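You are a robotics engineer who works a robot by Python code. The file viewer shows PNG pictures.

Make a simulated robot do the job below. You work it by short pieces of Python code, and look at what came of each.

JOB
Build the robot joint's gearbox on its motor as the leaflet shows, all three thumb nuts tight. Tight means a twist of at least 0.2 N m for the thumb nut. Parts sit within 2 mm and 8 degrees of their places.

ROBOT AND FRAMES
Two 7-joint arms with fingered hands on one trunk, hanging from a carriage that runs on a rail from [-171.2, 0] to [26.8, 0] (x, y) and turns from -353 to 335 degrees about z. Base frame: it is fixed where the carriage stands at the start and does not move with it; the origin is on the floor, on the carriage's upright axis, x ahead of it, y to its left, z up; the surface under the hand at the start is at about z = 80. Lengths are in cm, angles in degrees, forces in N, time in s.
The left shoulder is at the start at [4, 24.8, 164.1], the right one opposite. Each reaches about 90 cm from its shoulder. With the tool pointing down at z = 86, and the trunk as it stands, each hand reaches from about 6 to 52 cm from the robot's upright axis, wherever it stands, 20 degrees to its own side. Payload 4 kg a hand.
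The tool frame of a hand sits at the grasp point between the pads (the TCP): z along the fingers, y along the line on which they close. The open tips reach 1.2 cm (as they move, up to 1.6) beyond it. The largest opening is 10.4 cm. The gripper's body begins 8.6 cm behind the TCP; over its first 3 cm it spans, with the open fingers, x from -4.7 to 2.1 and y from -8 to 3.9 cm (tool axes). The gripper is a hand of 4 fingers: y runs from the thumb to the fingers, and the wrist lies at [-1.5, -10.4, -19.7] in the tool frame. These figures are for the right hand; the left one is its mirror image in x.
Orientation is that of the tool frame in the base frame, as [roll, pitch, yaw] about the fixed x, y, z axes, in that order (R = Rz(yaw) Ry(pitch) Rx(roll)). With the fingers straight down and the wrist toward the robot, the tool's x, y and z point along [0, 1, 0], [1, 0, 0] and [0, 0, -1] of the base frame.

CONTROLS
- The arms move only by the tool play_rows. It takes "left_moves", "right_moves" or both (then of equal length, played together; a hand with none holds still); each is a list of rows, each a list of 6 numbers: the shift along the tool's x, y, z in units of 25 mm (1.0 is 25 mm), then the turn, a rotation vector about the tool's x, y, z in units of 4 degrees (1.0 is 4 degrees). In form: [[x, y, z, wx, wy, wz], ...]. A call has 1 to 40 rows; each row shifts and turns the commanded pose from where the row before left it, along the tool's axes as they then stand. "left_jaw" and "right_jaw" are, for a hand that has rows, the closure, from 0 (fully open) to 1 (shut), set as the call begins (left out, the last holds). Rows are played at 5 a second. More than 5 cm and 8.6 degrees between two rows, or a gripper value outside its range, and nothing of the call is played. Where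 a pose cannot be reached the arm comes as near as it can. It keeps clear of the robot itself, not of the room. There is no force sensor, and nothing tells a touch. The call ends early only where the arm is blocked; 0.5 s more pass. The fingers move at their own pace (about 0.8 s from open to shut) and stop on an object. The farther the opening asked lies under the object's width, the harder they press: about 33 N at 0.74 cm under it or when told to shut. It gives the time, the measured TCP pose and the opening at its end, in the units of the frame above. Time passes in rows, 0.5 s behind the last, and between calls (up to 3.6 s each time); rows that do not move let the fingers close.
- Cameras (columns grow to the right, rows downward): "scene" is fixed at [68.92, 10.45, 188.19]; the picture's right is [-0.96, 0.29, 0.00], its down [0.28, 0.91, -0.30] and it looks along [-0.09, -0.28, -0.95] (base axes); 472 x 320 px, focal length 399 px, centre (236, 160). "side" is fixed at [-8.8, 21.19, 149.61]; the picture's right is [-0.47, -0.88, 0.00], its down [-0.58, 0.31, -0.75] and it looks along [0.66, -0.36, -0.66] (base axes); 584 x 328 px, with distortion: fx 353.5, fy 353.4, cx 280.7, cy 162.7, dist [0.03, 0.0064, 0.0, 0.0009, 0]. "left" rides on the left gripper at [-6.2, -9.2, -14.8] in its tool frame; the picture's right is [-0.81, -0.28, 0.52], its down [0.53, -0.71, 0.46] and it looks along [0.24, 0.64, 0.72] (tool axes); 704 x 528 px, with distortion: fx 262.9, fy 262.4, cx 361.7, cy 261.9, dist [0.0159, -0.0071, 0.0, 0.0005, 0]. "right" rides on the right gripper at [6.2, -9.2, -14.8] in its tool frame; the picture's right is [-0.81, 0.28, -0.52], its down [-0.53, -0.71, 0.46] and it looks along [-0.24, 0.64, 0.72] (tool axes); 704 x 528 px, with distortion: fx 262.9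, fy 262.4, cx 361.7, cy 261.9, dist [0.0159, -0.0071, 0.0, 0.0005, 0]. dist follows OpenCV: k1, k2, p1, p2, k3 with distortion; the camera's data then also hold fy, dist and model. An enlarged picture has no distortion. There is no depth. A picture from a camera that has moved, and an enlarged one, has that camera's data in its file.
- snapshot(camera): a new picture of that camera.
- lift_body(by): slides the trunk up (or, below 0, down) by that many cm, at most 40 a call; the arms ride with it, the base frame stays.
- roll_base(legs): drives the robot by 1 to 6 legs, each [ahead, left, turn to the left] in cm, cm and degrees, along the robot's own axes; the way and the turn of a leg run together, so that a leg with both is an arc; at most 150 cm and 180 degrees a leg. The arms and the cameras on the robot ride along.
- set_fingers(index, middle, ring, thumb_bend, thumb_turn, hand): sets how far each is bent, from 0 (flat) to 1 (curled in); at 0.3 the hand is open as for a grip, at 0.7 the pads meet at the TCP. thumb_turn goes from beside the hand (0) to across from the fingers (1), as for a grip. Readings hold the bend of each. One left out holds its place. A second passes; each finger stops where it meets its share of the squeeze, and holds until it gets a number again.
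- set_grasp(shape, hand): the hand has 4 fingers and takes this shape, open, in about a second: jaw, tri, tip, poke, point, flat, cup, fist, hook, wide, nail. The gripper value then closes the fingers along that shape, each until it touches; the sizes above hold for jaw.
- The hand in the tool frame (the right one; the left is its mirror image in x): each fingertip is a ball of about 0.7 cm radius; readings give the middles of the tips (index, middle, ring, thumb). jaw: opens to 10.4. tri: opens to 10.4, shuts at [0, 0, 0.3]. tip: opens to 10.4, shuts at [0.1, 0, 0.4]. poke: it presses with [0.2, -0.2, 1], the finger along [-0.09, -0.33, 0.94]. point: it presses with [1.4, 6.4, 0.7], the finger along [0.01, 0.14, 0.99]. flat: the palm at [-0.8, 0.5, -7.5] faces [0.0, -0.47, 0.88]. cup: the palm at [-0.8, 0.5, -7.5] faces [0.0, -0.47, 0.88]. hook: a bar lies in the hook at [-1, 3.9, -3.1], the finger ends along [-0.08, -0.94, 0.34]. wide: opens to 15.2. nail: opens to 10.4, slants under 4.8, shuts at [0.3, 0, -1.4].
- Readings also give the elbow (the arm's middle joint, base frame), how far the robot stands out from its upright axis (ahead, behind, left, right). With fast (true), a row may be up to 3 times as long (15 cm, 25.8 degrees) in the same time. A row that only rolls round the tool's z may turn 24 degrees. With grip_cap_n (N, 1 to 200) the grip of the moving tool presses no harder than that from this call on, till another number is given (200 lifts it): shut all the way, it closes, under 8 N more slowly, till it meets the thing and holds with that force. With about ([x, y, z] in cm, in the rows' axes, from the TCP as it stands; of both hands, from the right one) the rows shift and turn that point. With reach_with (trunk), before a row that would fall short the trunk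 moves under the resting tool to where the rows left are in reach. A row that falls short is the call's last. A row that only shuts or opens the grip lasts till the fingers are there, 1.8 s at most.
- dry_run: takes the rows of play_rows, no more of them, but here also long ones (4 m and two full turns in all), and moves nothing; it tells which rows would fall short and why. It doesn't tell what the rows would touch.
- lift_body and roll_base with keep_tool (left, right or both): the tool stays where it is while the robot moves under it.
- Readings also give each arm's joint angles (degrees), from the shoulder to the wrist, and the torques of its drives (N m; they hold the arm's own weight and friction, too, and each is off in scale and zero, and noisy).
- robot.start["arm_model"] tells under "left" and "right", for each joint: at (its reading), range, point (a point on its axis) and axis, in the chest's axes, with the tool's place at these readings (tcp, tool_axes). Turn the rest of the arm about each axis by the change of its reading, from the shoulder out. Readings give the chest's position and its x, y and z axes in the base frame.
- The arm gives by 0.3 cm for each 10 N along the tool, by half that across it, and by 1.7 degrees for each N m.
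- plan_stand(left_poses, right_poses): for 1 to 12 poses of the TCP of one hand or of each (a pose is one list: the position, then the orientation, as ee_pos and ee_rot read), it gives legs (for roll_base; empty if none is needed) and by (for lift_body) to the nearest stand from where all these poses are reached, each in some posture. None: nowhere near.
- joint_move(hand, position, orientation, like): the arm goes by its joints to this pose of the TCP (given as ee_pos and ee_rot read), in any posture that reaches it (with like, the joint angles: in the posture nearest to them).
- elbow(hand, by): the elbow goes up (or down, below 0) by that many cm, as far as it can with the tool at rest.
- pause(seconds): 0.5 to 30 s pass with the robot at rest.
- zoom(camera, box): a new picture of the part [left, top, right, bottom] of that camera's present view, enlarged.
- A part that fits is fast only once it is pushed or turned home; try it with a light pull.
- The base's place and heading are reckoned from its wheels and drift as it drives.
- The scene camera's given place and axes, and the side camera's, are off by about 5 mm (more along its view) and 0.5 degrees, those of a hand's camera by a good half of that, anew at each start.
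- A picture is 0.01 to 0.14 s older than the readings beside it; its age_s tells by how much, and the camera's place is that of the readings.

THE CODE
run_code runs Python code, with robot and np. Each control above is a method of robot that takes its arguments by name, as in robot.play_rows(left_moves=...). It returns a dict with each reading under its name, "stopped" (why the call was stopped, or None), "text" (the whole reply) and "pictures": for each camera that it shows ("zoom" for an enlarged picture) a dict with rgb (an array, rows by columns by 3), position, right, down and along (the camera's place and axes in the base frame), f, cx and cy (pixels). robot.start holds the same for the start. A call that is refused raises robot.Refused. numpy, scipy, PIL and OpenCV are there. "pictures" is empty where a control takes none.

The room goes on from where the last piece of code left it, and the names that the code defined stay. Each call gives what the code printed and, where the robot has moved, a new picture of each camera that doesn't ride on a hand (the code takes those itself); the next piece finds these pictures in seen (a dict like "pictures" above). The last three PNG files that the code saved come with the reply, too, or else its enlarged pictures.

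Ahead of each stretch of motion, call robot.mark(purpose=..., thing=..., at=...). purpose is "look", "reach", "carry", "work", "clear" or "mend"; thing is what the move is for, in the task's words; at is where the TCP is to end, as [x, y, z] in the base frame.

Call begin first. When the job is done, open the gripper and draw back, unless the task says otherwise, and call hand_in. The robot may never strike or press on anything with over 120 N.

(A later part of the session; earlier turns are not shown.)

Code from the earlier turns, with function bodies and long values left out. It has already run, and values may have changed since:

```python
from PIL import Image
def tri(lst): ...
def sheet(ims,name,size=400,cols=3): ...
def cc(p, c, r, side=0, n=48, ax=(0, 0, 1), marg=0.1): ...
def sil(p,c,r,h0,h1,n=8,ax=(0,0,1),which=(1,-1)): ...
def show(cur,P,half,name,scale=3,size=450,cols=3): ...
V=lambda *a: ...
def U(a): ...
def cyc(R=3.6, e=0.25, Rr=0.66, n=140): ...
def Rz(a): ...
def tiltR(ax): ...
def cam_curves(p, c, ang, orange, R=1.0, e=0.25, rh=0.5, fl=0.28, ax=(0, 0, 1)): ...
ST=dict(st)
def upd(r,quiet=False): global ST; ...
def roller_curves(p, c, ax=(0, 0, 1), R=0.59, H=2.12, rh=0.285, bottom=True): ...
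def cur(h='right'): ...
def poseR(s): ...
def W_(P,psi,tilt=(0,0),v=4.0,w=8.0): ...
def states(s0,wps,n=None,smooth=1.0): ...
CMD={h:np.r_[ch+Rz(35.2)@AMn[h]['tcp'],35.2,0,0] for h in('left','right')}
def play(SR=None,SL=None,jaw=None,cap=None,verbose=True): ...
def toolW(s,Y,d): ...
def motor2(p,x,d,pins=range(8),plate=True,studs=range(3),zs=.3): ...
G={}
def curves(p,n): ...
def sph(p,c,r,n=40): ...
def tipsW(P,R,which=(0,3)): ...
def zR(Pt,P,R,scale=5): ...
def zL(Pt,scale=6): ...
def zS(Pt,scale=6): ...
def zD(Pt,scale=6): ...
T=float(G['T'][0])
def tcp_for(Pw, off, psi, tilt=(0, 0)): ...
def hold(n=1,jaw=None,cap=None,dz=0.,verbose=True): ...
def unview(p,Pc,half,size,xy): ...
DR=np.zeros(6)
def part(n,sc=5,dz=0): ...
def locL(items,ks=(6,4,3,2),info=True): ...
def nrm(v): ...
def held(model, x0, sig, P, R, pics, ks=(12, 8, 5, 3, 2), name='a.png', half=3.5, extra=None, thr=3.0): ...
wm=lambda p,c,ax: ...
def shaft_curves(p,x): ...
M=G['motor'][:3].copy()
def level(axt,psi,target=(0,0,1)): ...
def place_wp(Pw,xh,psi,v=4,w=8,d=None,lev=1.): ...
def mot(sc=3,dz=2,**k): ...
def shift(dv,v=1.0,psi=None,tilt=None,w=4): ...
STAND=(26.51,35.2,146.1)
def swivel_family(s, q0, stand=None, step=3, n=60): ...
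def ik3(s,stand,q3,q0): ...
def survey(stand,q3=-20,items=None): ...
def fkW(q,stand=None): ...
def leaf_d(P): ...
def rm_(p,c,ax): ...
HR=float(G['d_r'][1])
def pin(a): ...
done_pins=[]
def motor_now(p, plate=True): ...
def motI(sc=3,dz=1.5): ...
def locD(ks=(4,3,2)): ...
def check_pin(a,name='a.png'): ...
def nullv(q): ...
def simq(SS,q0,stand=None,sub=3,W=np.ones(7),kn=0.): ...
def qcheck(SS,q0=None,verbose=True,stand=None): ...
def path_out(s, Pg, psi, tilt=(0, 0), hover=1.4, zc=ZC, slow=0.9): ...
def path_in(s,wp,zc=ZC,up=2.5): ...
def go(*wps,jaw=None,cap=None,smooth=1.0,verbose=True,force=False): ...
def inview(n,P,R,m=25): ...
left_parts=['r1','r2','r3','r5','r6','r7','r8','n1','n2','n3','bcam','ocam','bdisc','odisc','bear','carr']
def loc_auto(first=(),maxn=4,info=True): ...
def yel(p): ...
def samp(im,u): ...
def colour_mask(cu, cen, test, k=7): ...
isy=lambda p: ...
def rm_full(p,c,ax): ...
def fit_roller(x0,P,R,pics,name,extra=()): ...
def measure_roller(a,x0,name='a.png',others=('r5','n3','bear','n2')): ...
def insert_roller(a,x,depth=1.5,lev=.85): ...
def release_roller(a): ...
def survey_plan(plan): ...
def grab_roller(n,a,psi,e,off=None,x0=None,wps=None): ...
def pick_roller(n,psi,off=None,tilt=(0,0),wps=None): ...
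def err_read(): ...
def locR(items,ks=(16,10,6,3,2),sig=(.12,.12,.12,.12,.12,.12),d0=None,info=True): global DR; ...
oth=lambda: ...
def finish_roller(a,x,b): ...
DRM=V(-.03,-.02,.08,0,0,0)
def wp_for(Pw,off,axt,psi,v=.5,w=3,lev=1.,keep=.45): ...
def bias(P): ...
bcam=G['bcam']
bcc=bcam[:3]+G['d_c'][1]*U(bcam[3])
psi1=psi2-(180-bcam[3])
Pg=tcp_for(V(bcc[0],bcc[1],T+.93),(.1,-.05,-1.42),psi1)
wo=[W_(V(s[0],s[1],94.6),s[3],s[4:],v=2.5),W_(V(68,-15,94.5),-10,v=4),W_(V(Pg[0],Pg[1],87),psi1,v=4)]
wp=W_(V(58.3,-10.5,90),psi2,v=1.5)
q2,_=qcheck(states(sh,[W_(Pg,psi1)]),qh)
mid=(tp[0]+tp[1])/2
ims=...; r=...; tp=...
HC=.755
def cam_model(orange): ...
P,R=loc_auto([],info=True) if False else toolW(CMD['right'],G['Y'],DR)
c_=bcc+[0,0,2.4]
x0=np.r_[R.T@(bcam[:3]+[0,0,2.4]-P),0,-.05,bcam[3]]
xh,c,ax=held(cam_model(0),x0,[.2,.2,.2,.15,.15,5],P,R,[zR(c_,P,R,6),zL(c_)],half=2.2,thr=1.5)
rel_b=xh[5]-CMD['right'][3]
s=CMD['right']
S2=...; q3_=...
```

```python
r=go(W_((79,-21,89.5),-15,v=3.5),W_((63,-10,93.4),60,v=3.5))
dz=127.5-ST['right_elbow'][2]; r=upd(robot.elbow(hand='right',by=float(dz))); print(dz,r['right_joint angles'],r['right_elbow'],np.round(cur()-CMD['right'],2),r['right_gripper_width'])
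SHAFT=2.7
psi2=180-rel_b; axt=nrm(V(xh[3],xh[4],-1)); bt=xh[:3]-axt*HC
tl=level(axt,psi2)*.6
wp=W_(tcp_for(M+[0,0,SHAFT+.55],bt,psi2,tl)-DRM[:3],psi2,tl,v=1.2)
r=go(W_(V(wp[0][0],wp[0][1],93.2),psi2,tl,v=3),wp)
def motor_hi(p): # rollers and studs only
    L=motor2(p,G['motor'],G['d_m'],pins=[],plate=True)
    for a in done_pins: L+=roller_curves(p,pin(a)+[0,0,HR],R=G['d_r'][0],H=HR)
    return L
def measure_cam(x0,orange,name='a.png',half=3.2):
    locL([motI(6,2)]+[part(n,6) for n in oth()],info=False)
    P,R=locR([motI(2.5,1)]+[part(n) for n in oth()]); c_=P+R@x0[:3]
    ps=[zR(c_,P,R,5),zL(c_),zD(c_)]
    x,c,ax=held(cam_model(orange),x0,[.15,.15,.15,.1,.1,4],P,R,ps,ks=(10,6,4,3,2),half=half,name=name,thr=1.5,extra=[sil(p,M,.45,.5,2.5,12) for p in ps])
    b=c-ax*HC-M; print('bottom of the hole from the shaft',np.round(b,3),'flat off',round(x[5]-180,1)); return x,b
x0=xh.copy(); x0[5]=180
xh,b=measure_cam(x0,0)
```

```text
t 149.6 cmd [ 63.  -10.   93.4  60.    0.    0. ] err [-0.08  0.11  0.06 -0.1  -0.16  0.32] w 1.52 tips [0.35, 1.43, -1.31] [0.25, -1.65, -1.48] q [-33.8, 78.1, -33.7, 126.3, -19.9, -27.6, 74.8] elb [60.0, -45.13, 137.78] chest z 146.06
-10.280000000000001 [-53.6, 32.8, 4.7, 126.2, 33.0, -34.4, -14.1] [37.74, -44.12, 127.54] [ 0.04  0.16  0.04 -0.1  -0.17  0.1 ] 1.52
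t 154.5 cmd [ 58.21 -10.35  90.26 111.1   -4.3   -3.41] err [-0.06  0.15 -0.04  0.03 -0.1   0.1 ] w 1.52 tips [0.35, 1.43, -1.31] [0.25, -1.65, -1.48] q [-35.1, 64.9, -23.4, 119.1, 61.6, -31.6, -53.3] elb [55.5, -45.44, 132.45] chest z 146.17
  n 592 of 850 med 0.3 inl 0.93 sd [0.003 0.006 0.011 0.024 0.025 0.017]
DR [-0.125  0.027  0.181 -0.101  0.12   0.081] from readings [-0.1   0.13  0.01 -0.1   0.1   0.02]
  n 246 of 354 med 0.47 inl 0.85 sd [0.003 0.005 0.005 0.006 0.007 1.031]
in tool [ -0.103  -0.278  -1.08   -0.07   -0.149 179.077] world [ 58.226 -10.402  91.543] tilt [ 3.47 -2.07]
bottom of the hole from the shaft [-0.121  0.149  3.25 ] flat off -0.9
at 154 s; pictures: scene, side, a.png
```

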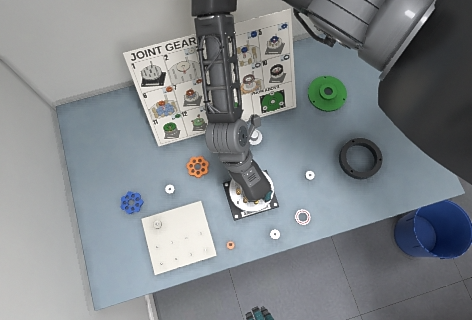

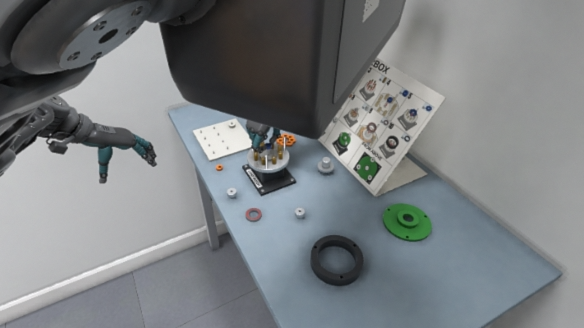

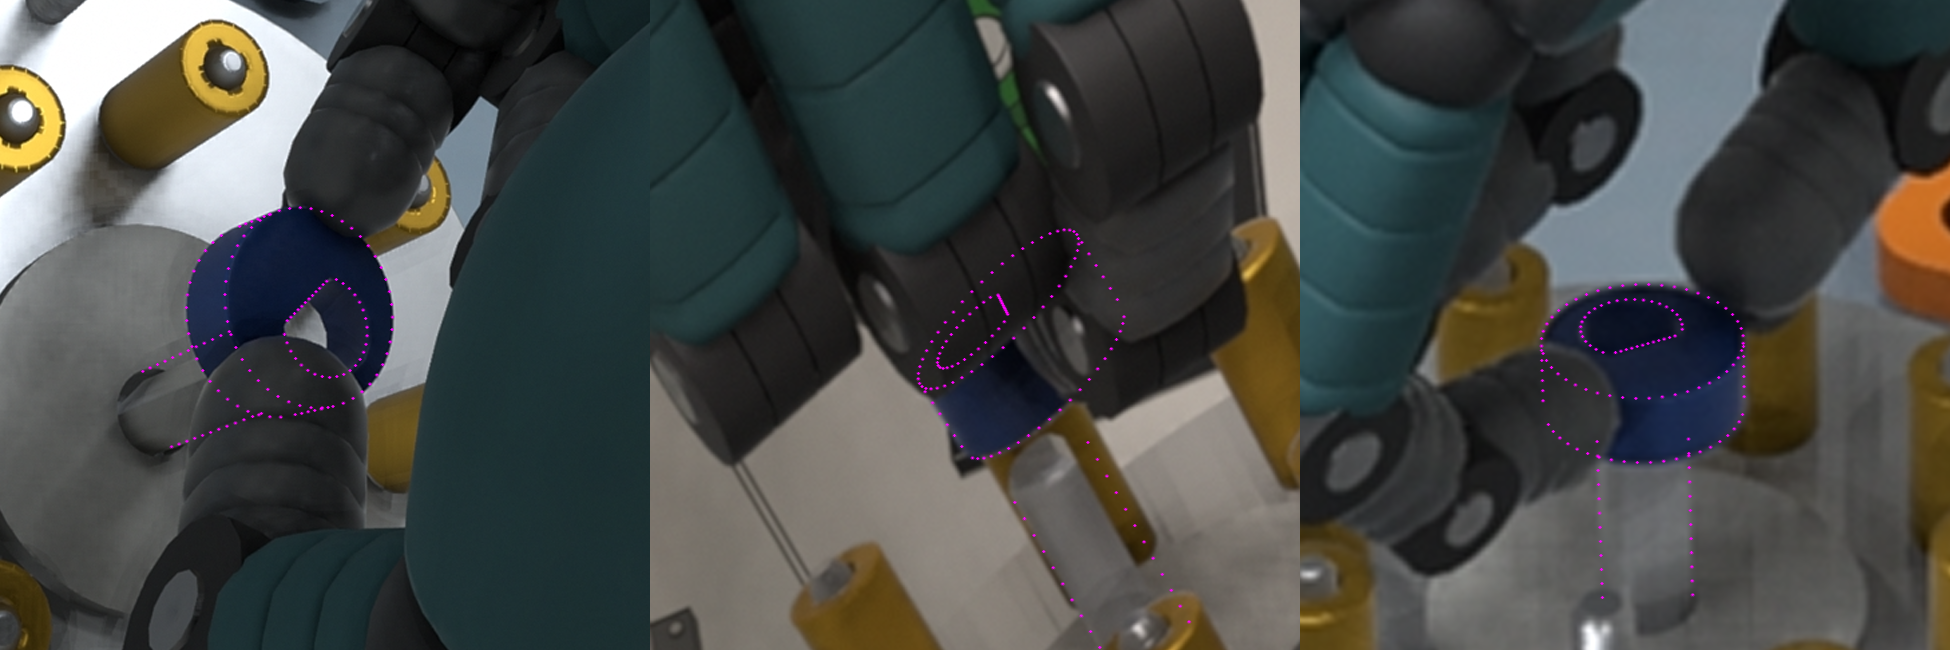

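```python
P,R=toolW(CMD['right'],G['Y'],DR); c_=P+R@xh[:3]; pa,pb=zL(c_),zD(c_)
cap_=tri([(pa,unview(pa,c_,3.2,650,(425,340))),(pb,unview(pb,c_,3.2,650,(170,520)))]); print('DIP cap',R.T@(cap_-P),cap_-M)
axt=nrm(V(xh[3],xh[4],-1)); bt=xh[:3]-axt*HC; psi2=CMD['right'][3]+(180-xh[5])
r=go(wp_for(M+[0,0,SHAFT+.15],bt,axt,psi2,lev=.5,v=.3,w=2),smooth=.5)
xh,b=measure_cam(xh,0)
```

```text
DIP cap [ 0.01015535  2.12581517 -1.01609055] [-1.03997523  2.30849205  3.71488756]
t 155.6 cmd [ 58.29 -10.49  89.91 112.02  -5.31  -5.17] err [-0.15  0.08  0.15 -0.09  0.06  0.02] w 1.52 tips [0.35, 1.43, -1.31] [0.25, -1.65, -1.48] q [-35.3, 63.8, -23.4, 119.5, 56.9, -32.8, -51.3] elb [55.06, -45.14, 132.25] chest z 146.18
  n 594 of 846 med 0.3 inl 0.92 sd [0.003 0.006 0.011 0.024 0.025 0.018]
DR [-0.166  0.032  0.118 -0.033  0.159  0.079] from readings [-0.19  0.06  0.2   0.06  0.02 -0.09]
  n 262 of 354 med 0.47 inl 0.8 sd [0.003 0.005 0.005 0.006 0.007 1.003]
in tool [ -0.103  -0.274  -1.075  -0.072  -0.145 179.846] world [ 58.233 -10.502  91.131] tilt [ 1.89 -0.74]
bottom of the hole from the shaft [-0.093  0.031  2.837] flat off -0.2
at 156 s; pictures: scene, side, a.png
```

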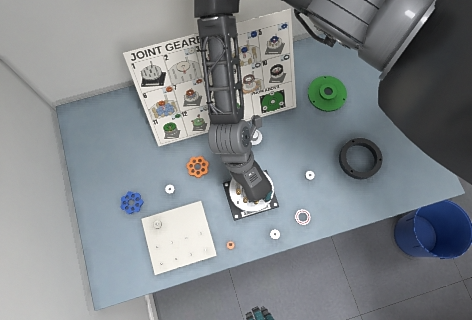

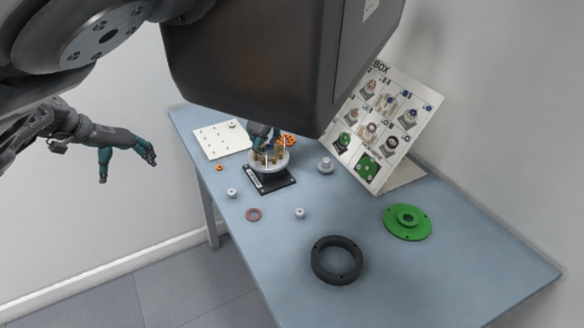

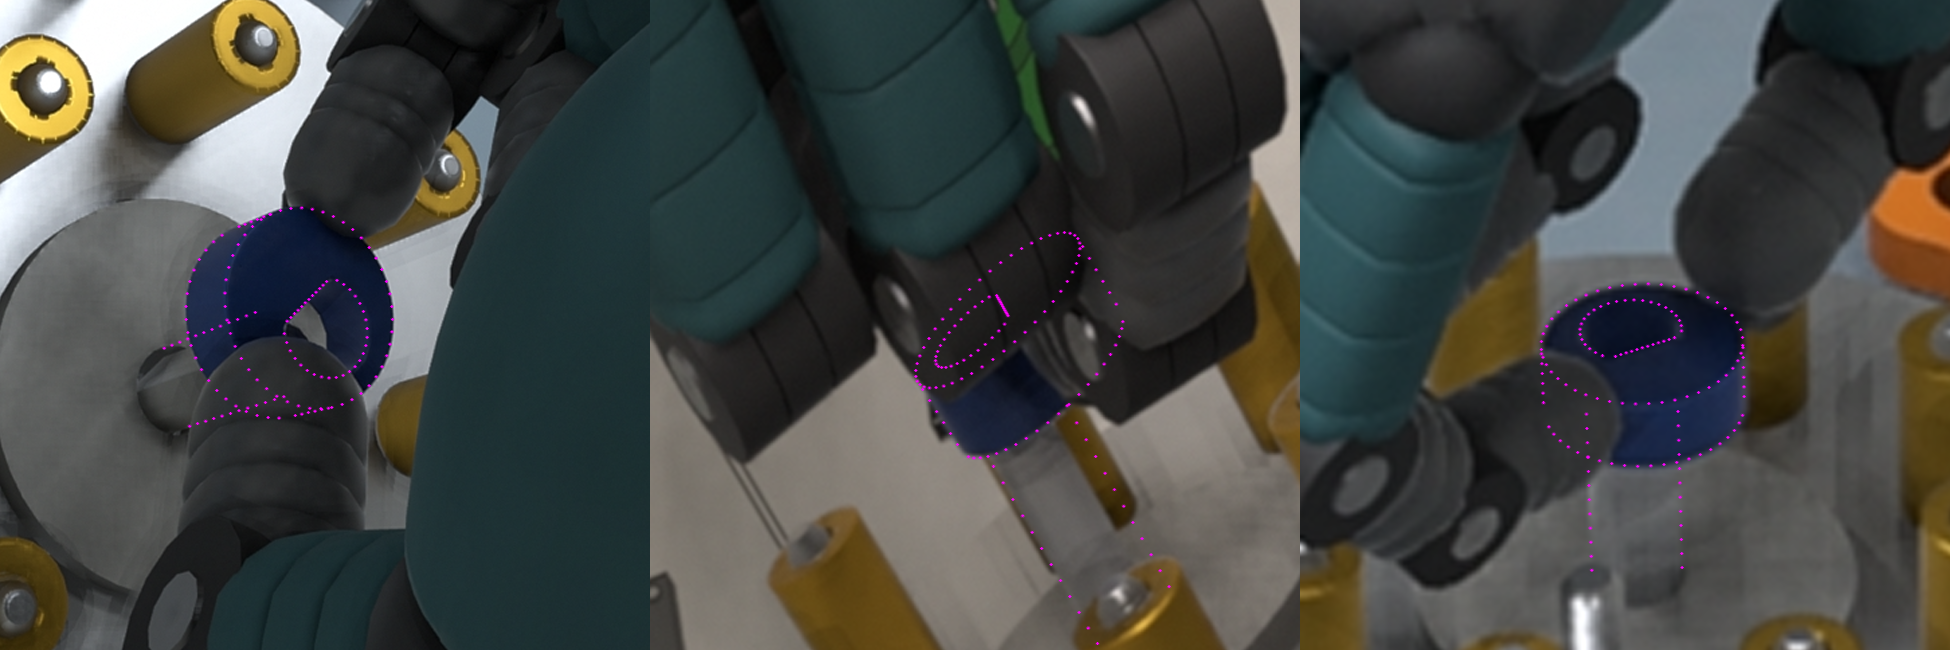

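```python
r=go(shift([.085,-.025,-.1],v=.15),shift([.085,-.025,-.82],v=.3),smooth=.5)
xh2,b=measure_cam(xh,0)
```

```text
t 156.7 cmd [ 58.38 -10.51  89.09 112.02  -5.31  -5.17] err [-0.19  0.18  0.25  0.1   0.02 -0.12] w 1.52 tips [0.35, 1.43, -1.31] [0.25, -1.65, -1.48] q [-34.1, 62.8, -24.4, 118.0, 57.3, -32.7, -52.5] elb [54.87, -45.16, 131.48] chest z 146.17
  n 575 of 847 med 0.31 inl 0.94 sd [0.003 0.005 0.011 0.023 0.025 0.017]
DR [-0.136  0.067  0.254 -0.086 -0.062 -0.016] from readings [-0.23  0.16  0.3   0.01 -0.11  0.11]
  n 269 of 354 med 0.49 inl 0.77 sd [0.003 0.005 0.005 0.006 0.006 1.008]
in tool [ -0.11   -0.262  -1.043  -0.129  -0.115 180.31 ] world [ 58.349 -10.481  90.415] tilt [4.   2.08]
bottom of the hole from the shaft [-0.006  0.015  2.123] flat off 0.3
at 157 s; pictures: scene, side, a.png
```

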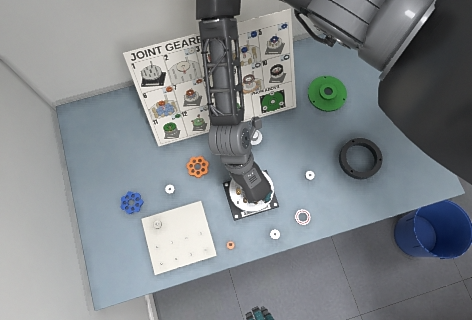

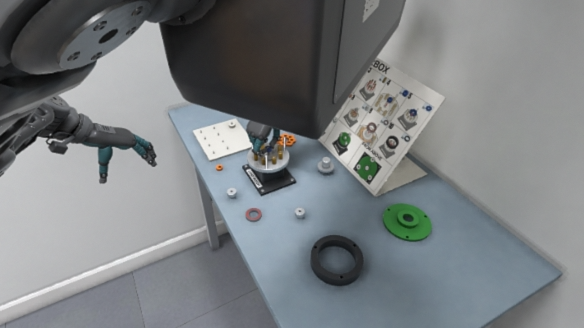

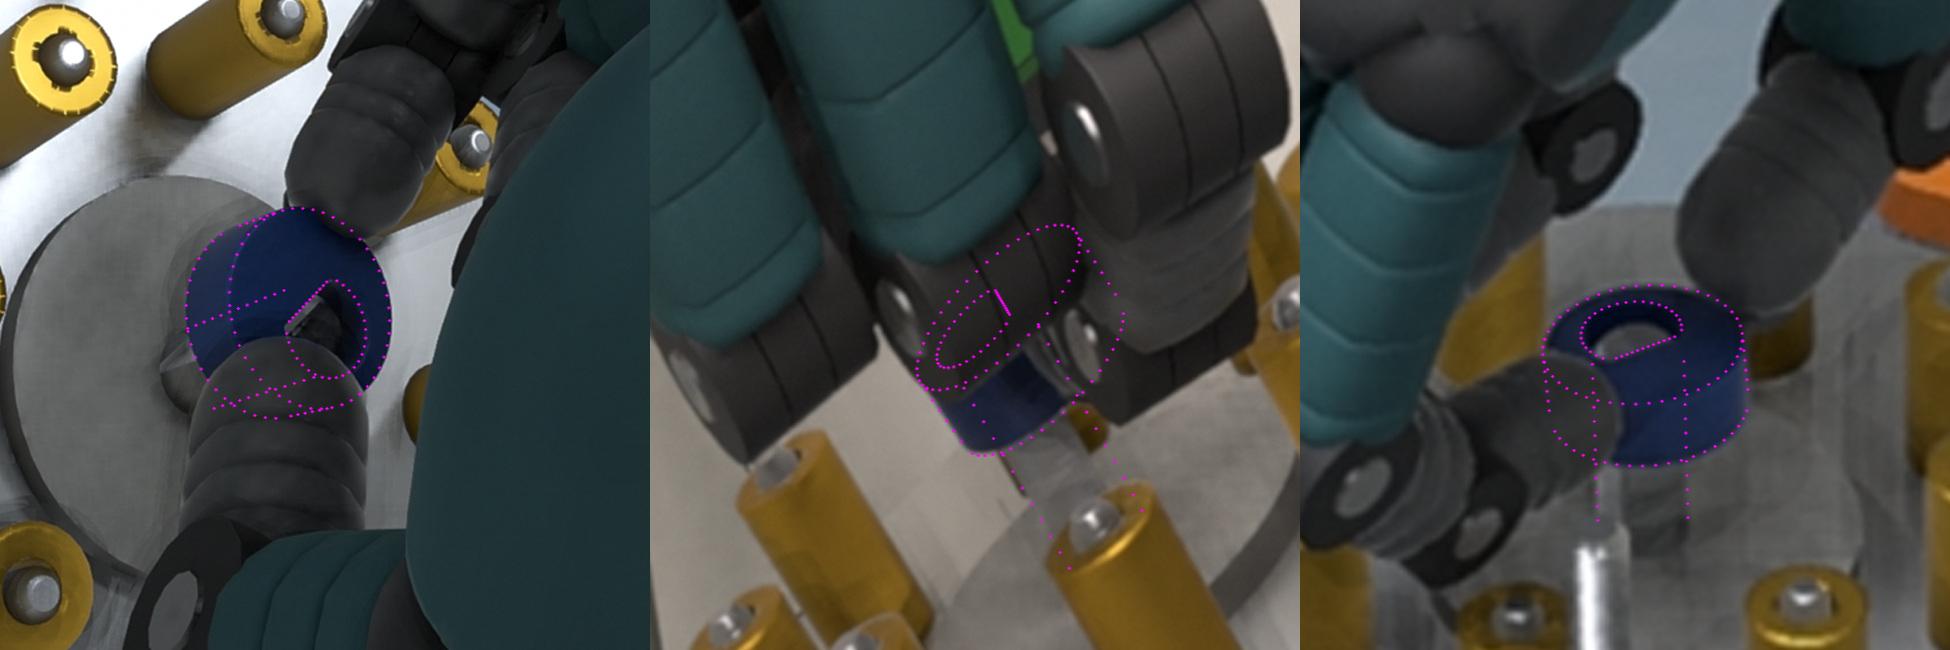

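```python
robot.mark(purpose='clear',thing='blue cam',at=list(CMD['right'][:3]+[0,0,4]))
r=hold(1,jaw=.75,cap=20)
P,R=toolW(CMD['right'],G['Y'],DR); c_=M+[0,0,.405+HC]
ps=[zR(c_,P,R,4),zL(c_),zD(c_)]
show(sum([cam_model(0)(p,c_,V(0,0,1),180) for p in ps],[]),c_,3.2,'a.png',size=600);
```

```text
t 158.0 cmd [ 58.38 -10.51  89.09 112.02  -5.31  -5.17] err [-0.2   0.18  0.24  0.11 -0.11 -0.07] w 2.6 tips [0.21, 2.04, -1.3] [0.19, -2.05, -1.51] q [-34.2, 62.8, -24.4, 118.1, 57.2, -32.7, -52.5] elb [55.02, -44.78, 131.37] chest z 146.17
at 158 s; pictures: scene, side, a.png
```

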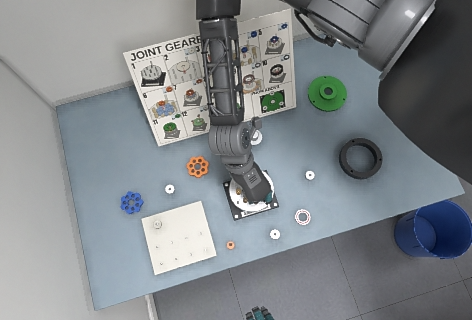

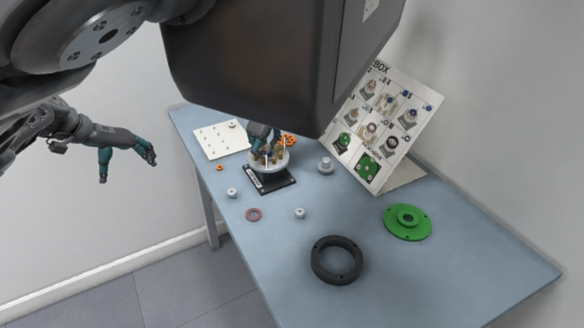

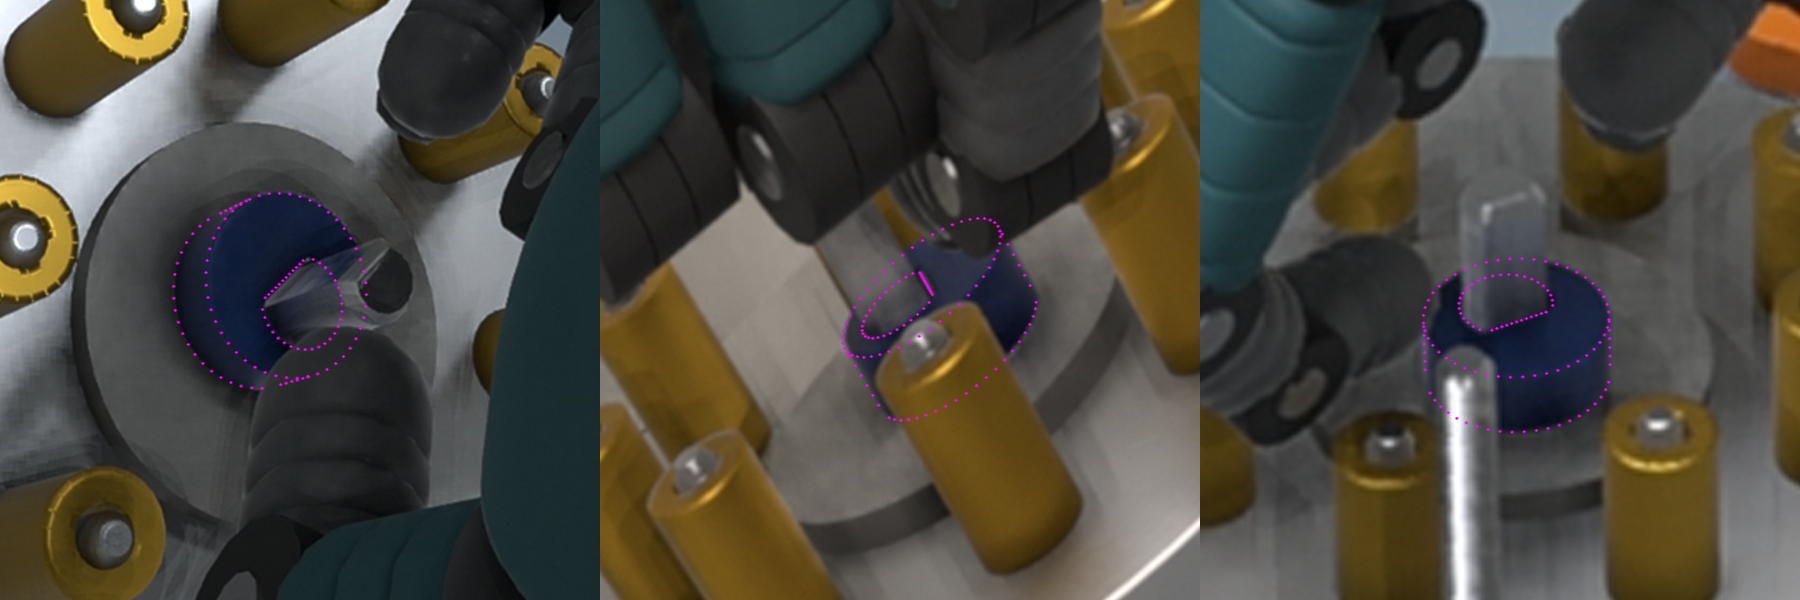

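```python
left_parts.remove('bcam')
bd=G['bdisc']; psi_d=(bd[3]+2*360/7)-180; print(bd,psi_d)
s=CMD['right']
r=go(W_(V(s[0],s[1],93.6),s[3],s[4:],v=2.5),W_((66,-11,94),75,v=4))
Ph=tcp_for(V(bd[0],bd[1],T+2.6),(.1,0,0),psi_d)
robot.mark(purpose='reach',thing='blue disc',at=list(Ph-[0,0,1.8]))
r=go(W_(Ph+[-2,0,3],psi_d,v=4),W_(Ph,psi_d,v=2.5),jaw=.33,cap=20)
NP=[(.33,r['right_gripper_width'],r['right_fingertips'][0],r['right_fingertips'][3])]
P,R=loc_auto(['bdisc']); tp=tipsW(P,R); print('disc centre in tool',R.T@(bd[:3]-P))
ims=[]
for p in(zR(bd[:3]+[0,0,1],P,R,2.2),zL(bd[:3]+[0,0,1]),zS(bd[:3]+[0,0,1])): ims+=show(curves(p,'bdisc')+[sph(p,t,.68,20) for t in tp],bd[:3]+[0,0,1],6,None,size=650)
sheet(ims,'a.png',650,3)
```

```text
[ 90.31287271 -18.1378296   80.79823994  88.56499723] 11.422140091481822
t 160.3 cmd [ 66. -11.  94.  75.   0.   0.] err [-0.11  0.12  0.13 -0.2  -0.26  0.18] w 2.6 tips [0.21, 2.04, -1.3] [0.19, -2.05, -1.51] q [-51.9, 56.6, 2.0, 121.6, 53.2, -26.1, -22.6] elb [49.91, -47.11, 132.56] chest z 146.13
t 163.1 cmd [ 90.33 -18.31  82.63  11.42   0.     0.  ] err [-0.19 -0.01  0.1  -0.12 -0.04  0.2 ] w 7.01 tips [-0.04, 4.23, 0.19] [-0.03, -4.39, 0.21] q [-11.7, 22.6, 12.5, 76.5, 19.0, -34.6, 10.7] elb [48.99, -30.84, 116.28] chest z 146.13
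  n 273 of 284 med 0.3 inl 0.99 sd [0.006 0.004 0.013 0.082 0.085 0.056]
DR [-0.091 -0.111  0.075 -0.021  0.093 -0.082] from readings [-0.23 -0.03  0.15 -0.04  0.2  -0.12]
disc centre in tool [0.19133383 0.11368139 1.90953957]
at 163 s; pictures: scene, side, a.png
```

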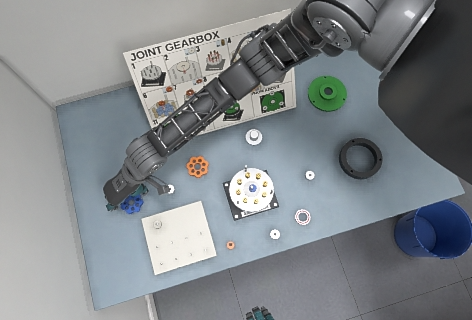

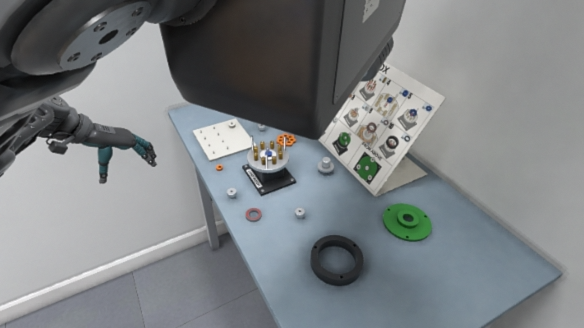

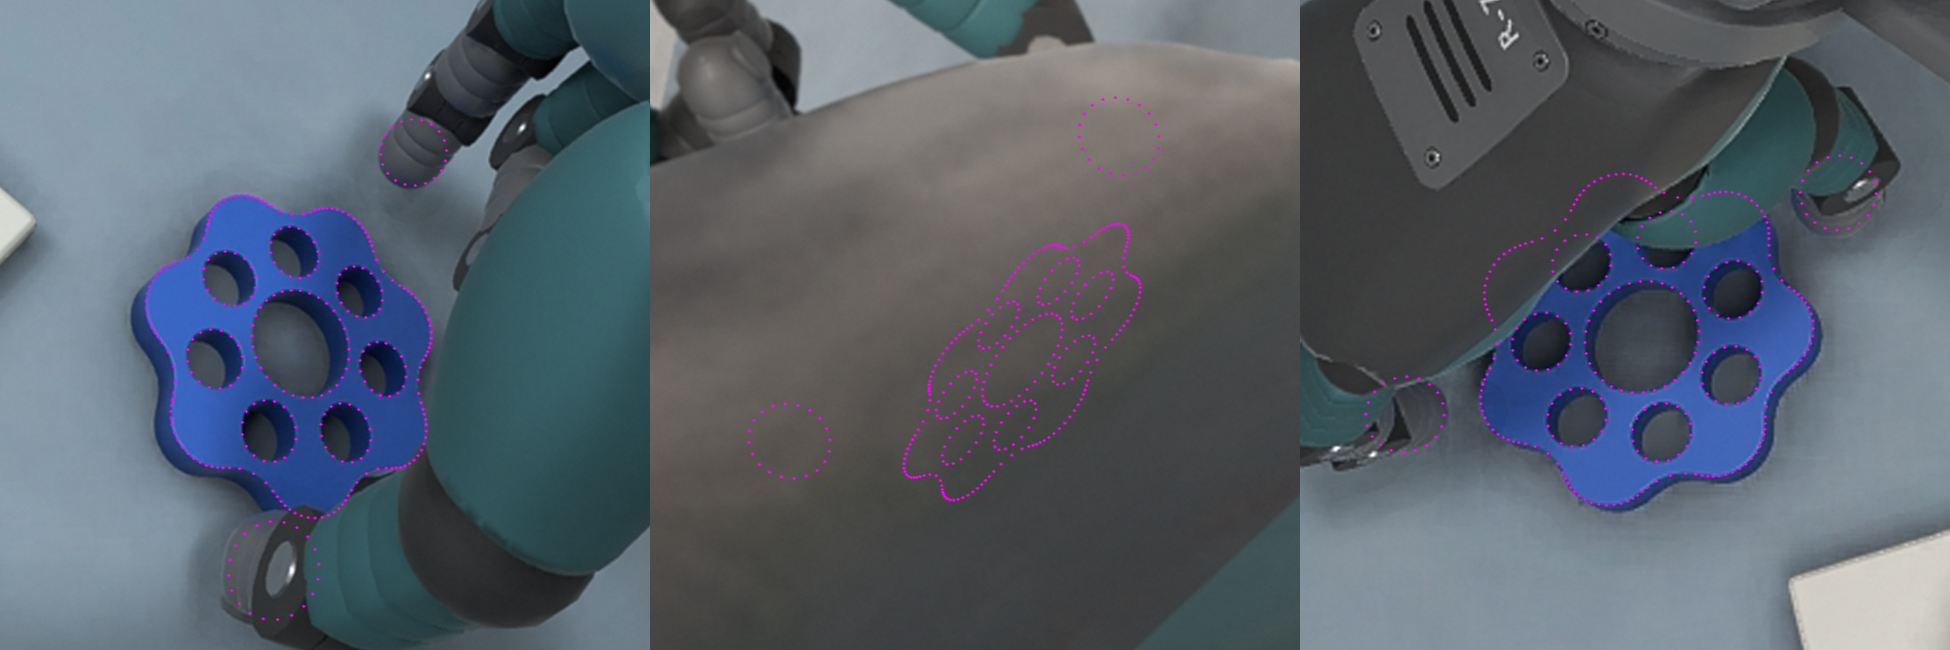

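```python
# disc centre should be 0.24 toward the fingers... lobe 3.16 on the index side, valley 2.66 on the thumb side
offd=V(0.0,-.30,0); e=R@((R.T@(bd[:3]-P)-offd)*V(1,1,0))
r=go(shift(e+[0,0,-.3],v=.6),jaw=.40,smooth=.5); NP.append((.40,r['right_gripper_width'],r['right_fingertips'][0],r['right_fingertips'][3])); print(r['right_bend'])
P,R=loc_auto(['bdisc']); tp=tipsW(P,R); print('disc centre in tool',R.T@(bd[:3]-P))
ims=[]
for p in(zR(bd[:3]+[0,0,1],P,R,2.2),zS(bd[:3]+[0,0,1])): ims+=show(curves(p,'bdisc')+[sph(p,t,.68,20) for t in tp],bd[:3]+[0,0,1],6,None,size=650)
sheet(ims,'a.png',650,2)
```

```text
t 163.9 cmd [ 90.69 -18.04  82.33  11.42   0.     0.  ] err [-0.17  0.01  0.08 -0.02 -0.02  0.1 ] w 6.57 tips [-0.01, 3.01, -0.13] [0.0, -3.22, -0.17] q [-10.6, 22.5, 12.1, 75.2, 18.7, -34.3, 10.7] elb [49.64, -30.13, 116.58] chest z 146.13
[0.53, 0.94, 0.96, 0.49, 1.0]
  n 249 of 568 med 0.27 inl 0.98 sd [0.007 0.004 0.014 0.083 0.088 0.057]
DR [-0.079  0.034  0.124  0.027  0.001 -0.048] from readings [-0.21 -0.01  0.13 -0.02  0.1  -0.02]
disc centre in tool [-0.14129482 -0.3430955   1.6569655 ]
at 164 s; pictures: scene, side, a.png
```

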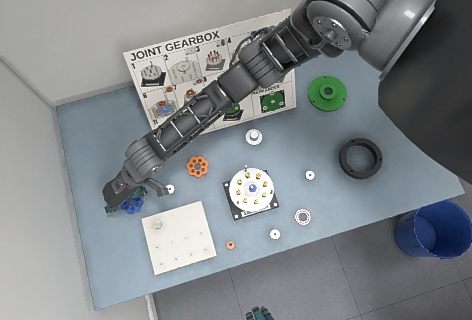

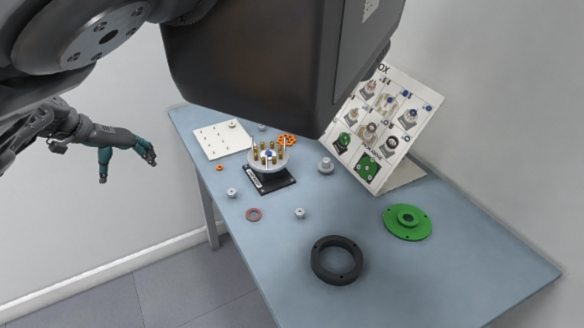

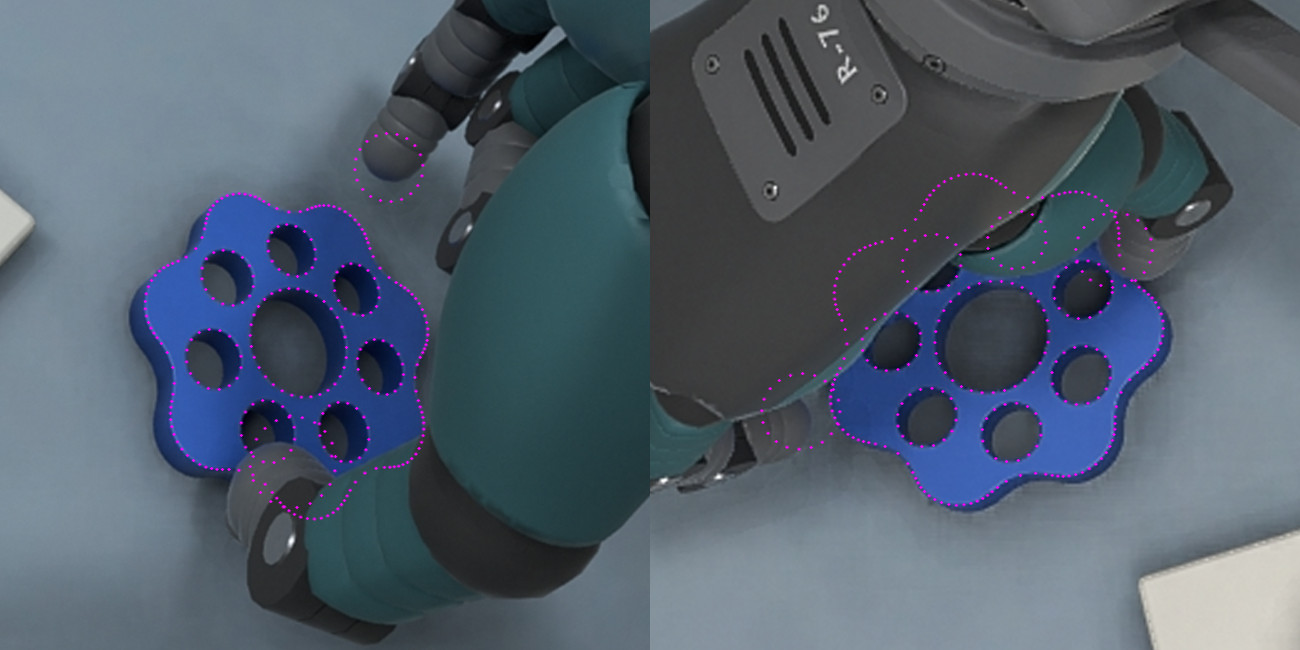

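```python
dd=G['d_d']; Pc,_=cyc(Rr=dd[1],e=dd[5],n=2800); Pc=Pc*dd[0]; Pc=Pc@Rz(180).T   # lobe at +x
m_=(Pc[:,1]>0)&(Pc[:,0]>-.3)&(Pc[:,0]<2.2); o=np.argsort(Pc[m_,0]); xs,ys=Pc[m_,0][o],Pc[m_,1][o]
print([(round(x,1),round(float(np.interp(x,xs,ys)),2)) for x in np.arange(-.2,2.2,.2)])
for d in(.6,.8,.9,1.0,1.1,1.2,1.3,1.4): print(d,round(2*max(np.interp(np.linspace(d-.45,d+.45,20),xs,ys)),2))
```

```text
[(np.float64(-0.2), 3.06), (np.float64(0.0), 2.95), (np.float64(0.2), 2.8), (np.float64(0.4), 2.68), (np.float64(0.6), 2.61), (np.float64(0.8), 2.58), (np.float64(1.0), 2.6), (np.float64(1.2), 2.64), (np.float64(1.4), 2.67), (np.float64(1.6), 2.65), (np.float64(1.8), 2.58), (np.float64(2.0), 2.45), (np.float64(2.2), 2.21)]
0.6 5.67
0.8 5.4
0.9 5.33
1.0 5.34
1.1 5.34
1.2 5.34
1.3 5.34
1.4 5.34
at 164 s; pictures: none, as the robot has not moved
```

```python
psi_d=bd[3]+180/7-90; print(psi_d)
offd=V(-.77,-.05,0)
Ph=tcp_for(bd[:3]+[0,0,.3],offd+[0,0,-.48],psi_d)-(DRM[:3]+.5*(DR[:3]-DRM[:3]))
r=go(W_(Ph+[0,0,1.3],psi_d,v=.5,w=5),W_(Ph,psi_d,v=.5),jaw=.54,cap=20,smooth=.7)
P,R=loc_auto(['bdisc']); tp=tipsW(P,R); print('disc centre in tool',R.T@(bd[:3]-P))
ims=[]
for t in tp:
    for p in(zR(t-[0,0,.5],P,R,6),zS(t)): ims+=show(curves(p,'bdisc')+[sph(p,t,.68,20)],t-[0,0,.5],2.2,None,size=600)
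sheet(ims,'a.png',600,2)
```

```text
24.279282948624655
t 165.6 cmd [ 90.09 -17.49  80.52  24.28   0.     0.  ] err [-0.12  0.07 -0.01 -0.18 -0.36  0.06] w 4.56 tips [0.1, 3.07, -1.45] [0.09, -3.09, -1.33] q [-9.9, 30.8, 1.8, 69.4, 37.0, -26.8, -4.0] elb [52.04, -32.7, 118.15] chest z 146.13
  n 211 of 317 med 0.37 inl 0.92 sd [0.003 0.002 0.005 0.085 0.063 0.02 ]
DR [-0.053  0.043  0.125 -0.307 -0.066 -0.145] from readings [-0.16  0.05  0.04 -0.36  0.06 -0.18]
disc centre in tool [-0.80304992 -0.06441939 -0.15199063]
at 166 s; pictures: scene, side, a.png
```

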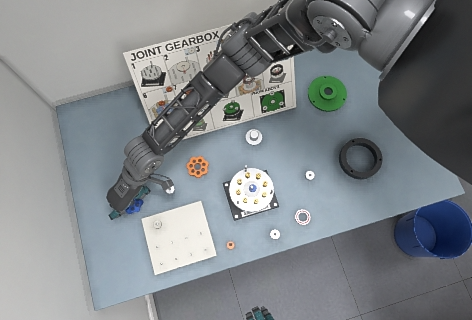

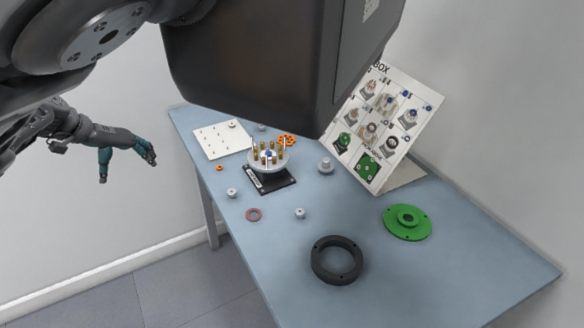

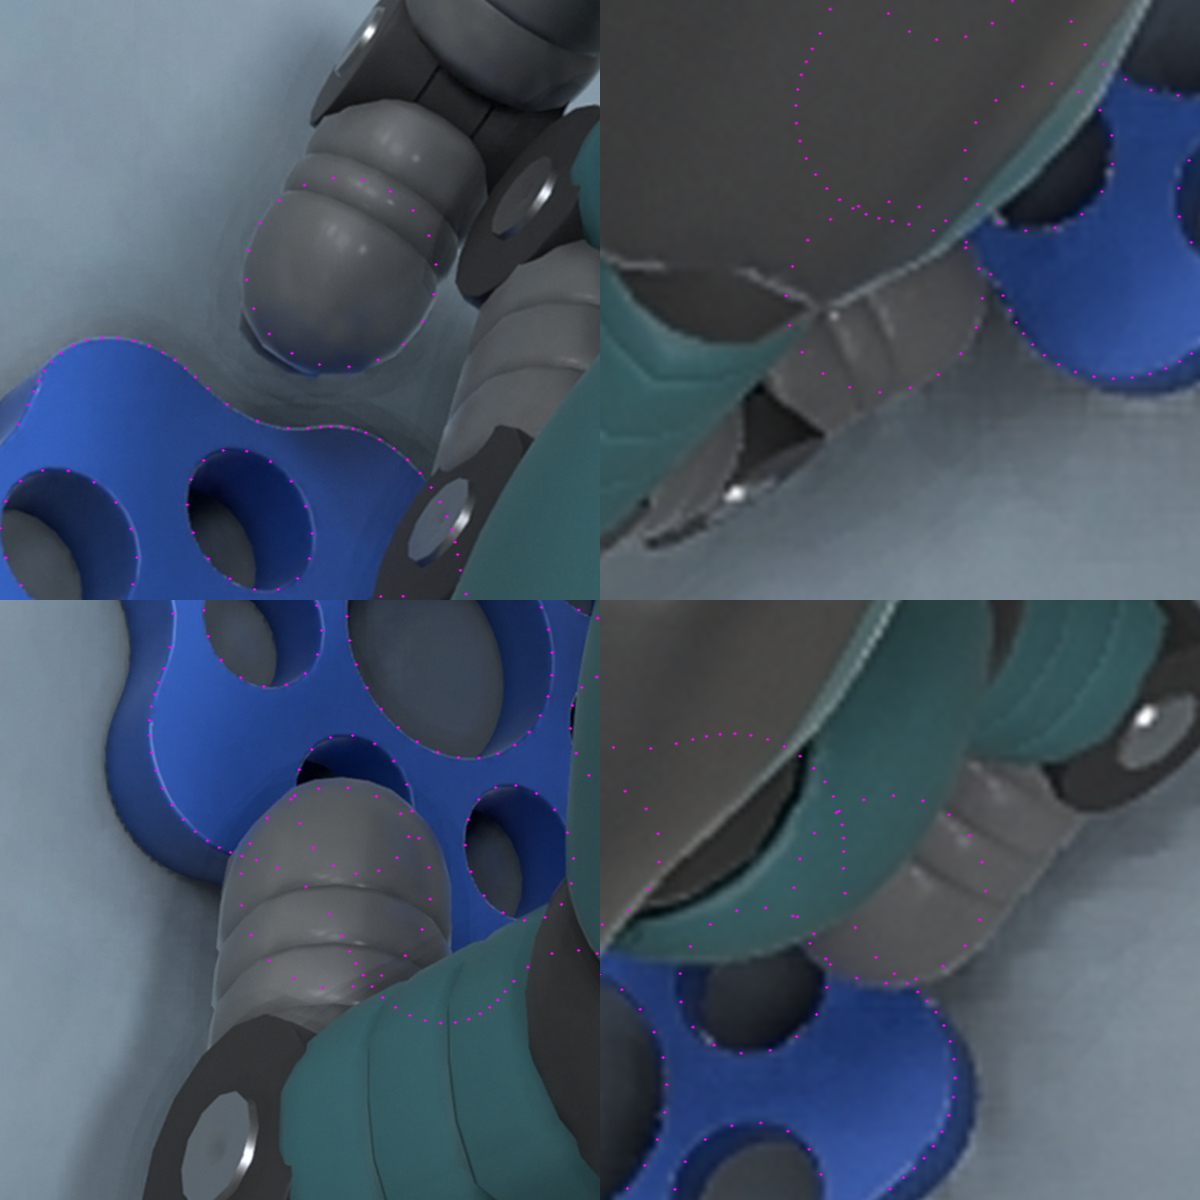

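```python
import inspect
P,R=loc_auto(['bdisc'],maxn=2)
c_=G['bdisc'][:3]
print('disc in tool',R.T@(c_-P))
p=zR(c_,P,R,4); q=zS(c_,6)
tp=tipsW(P,R)
ims=show(curves(p,'bdisc')+[sph(p,t,.7) for t in tp]+curves(q,'bdisc')+[sph(q,t,.7) for t in tp],c_,5,'a.png',size=700,cols=2)
r=robot.snapshot(camera='scene'); Image.fromarray(r['pictures']['scene']['rgb']).resize((944,640),Image.BICUBIC).save('b.png')
r=robot.snapshot(camera='right'); Image.fromarray(r['pictures']['right']['rgb']).save('c.png')
```

```text
n 211 of 317 med 0.36 inl 0.92 sd [0.003 0.002 0.005 0.085 0.063 0.02 ]
DR [-0.053  0.043  0.126 -0.301 -0.06  -0.146] from readings [-0.16  0.05  0.04 -0.36  0.06 -0.18]
disc in tool [-0.80345992 -0.0641761  -0.15146038]
at 166 s; pictures: a.png, b.png, c.png
```

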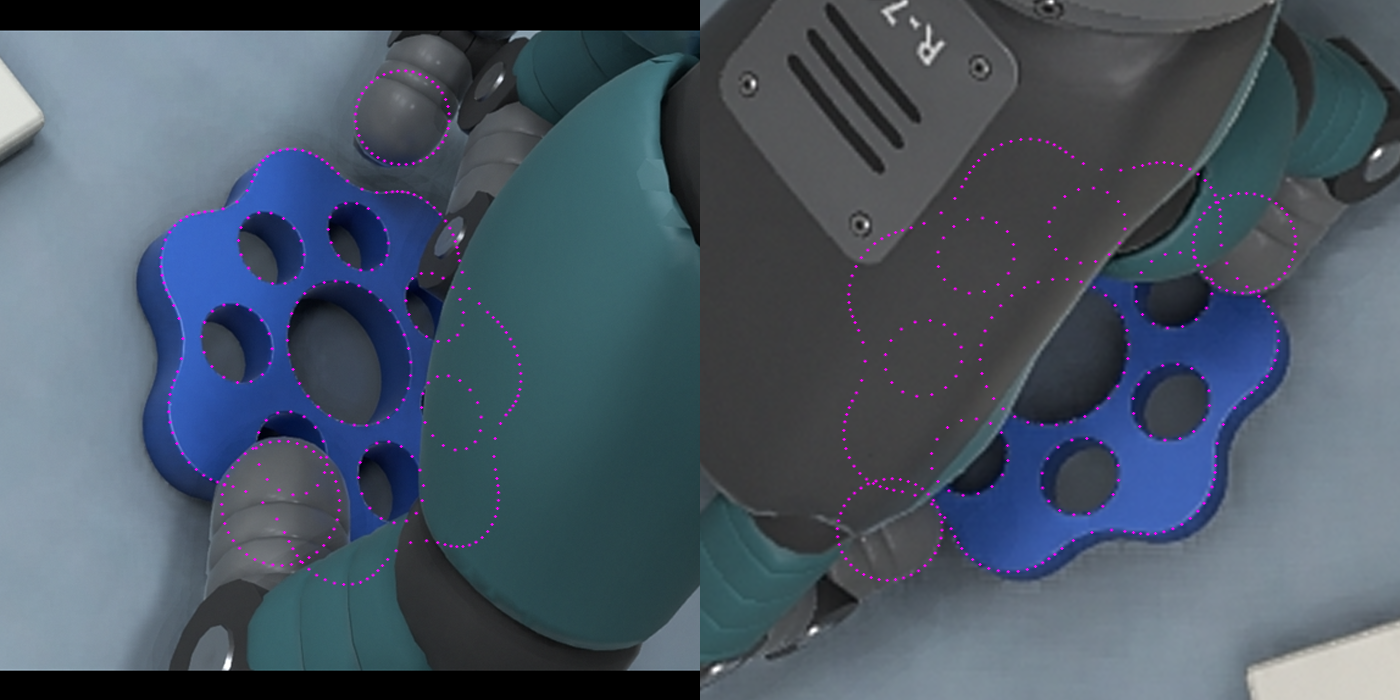

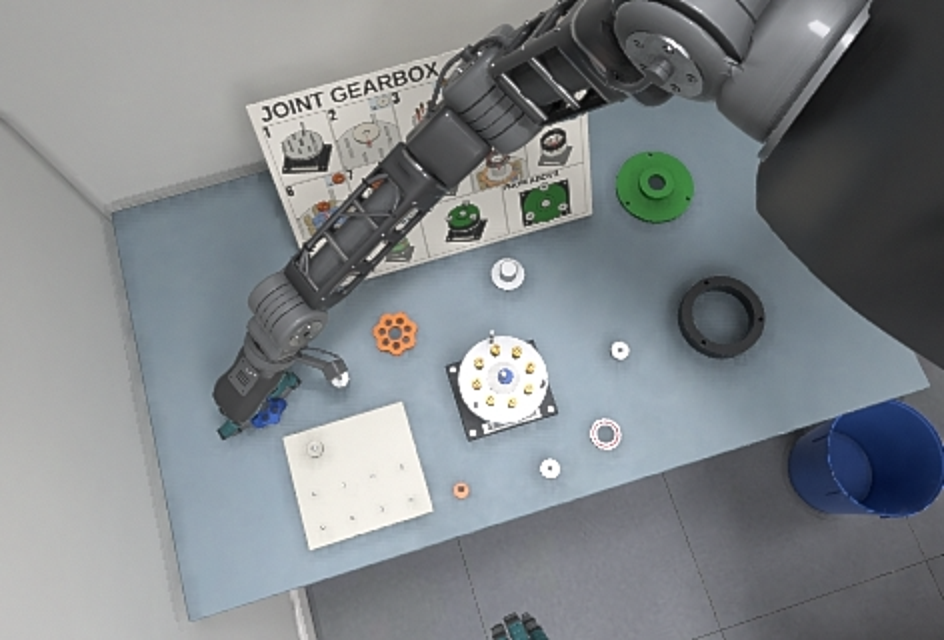

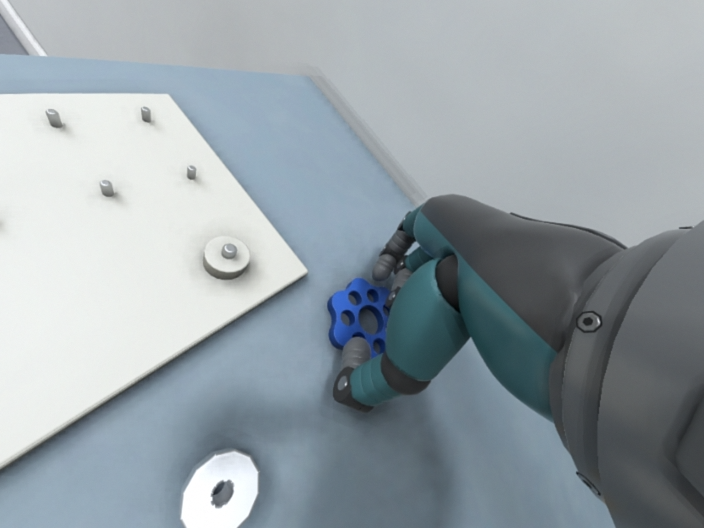

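```python
robot.mark(purpose='reach',thing='blue disc',at=[90.05,-17.52,79.75])
hold(1,jaw=0.577)
dv=poseR(CMD['right'])@V(0,-.06,0)
SS=np.array([CMD['right'],CMD['right']+np.r_[dv,0,0,0]])
play(SS,jaw=0.546)
P,R=loc_auto(['bdisc'],maxn=2)
print('disc in tool',R.T@(c_-P))
p=zR(c_,P,R,5); q=zS(c_,6)
tp=tipsW(P,R)
ims=show(curves(p,'bdisc')+[sph(p,t,.7) for t in tp]+curves(q,'bdisc')+[sph(q,t,.7) for t in tp],c_,4.5,'a.png',size=700,cols=2)
```

```text
t 166.1 cmd [ 90.09 -17.49  80.52  24.28   0.     0.  ] err [-0.13  0.09  0.   -0.18 -0.36  0.06] w 4.45 tips [0.05, 3.04, -1.3] [0.13, -3.03, -1.5] q [-9.9, 30.8, 1.8, 69.4, 37.0, -26.8, -3.9] elb [52.04, -32.7, 118.15] chest z 146.13
t 166.6 cmd [ 90.04 -17.52  80.52  24.28   0.     0.  ] err [-0.01  0.16  0.01 -0.18 -0.4   0.15] w 4.46 tips [0.05, 3.04, -1.3] [0.12, -3.15, -1.43] q [-10.1, 30.7, 1.9, 69.6, 36.7, -26.9, -3.8] elb [52.33, -32.64, 118.01] chest z 146.13
  n 200 of 316 med 0.4 inl 0.93 sd [0.004 0.002 0.006 0.088 0.068 0.023]
DR [-0.054  0.112  0.121 -0.344  0.01  -0.184] from readings [-0.05  0.14  0.06 -0.4   0.15 -0.18]
disc in tool [-0.86609985 -0.03133776 -0.15643516]
at 167 s; pictures: scene, side, a.png
```

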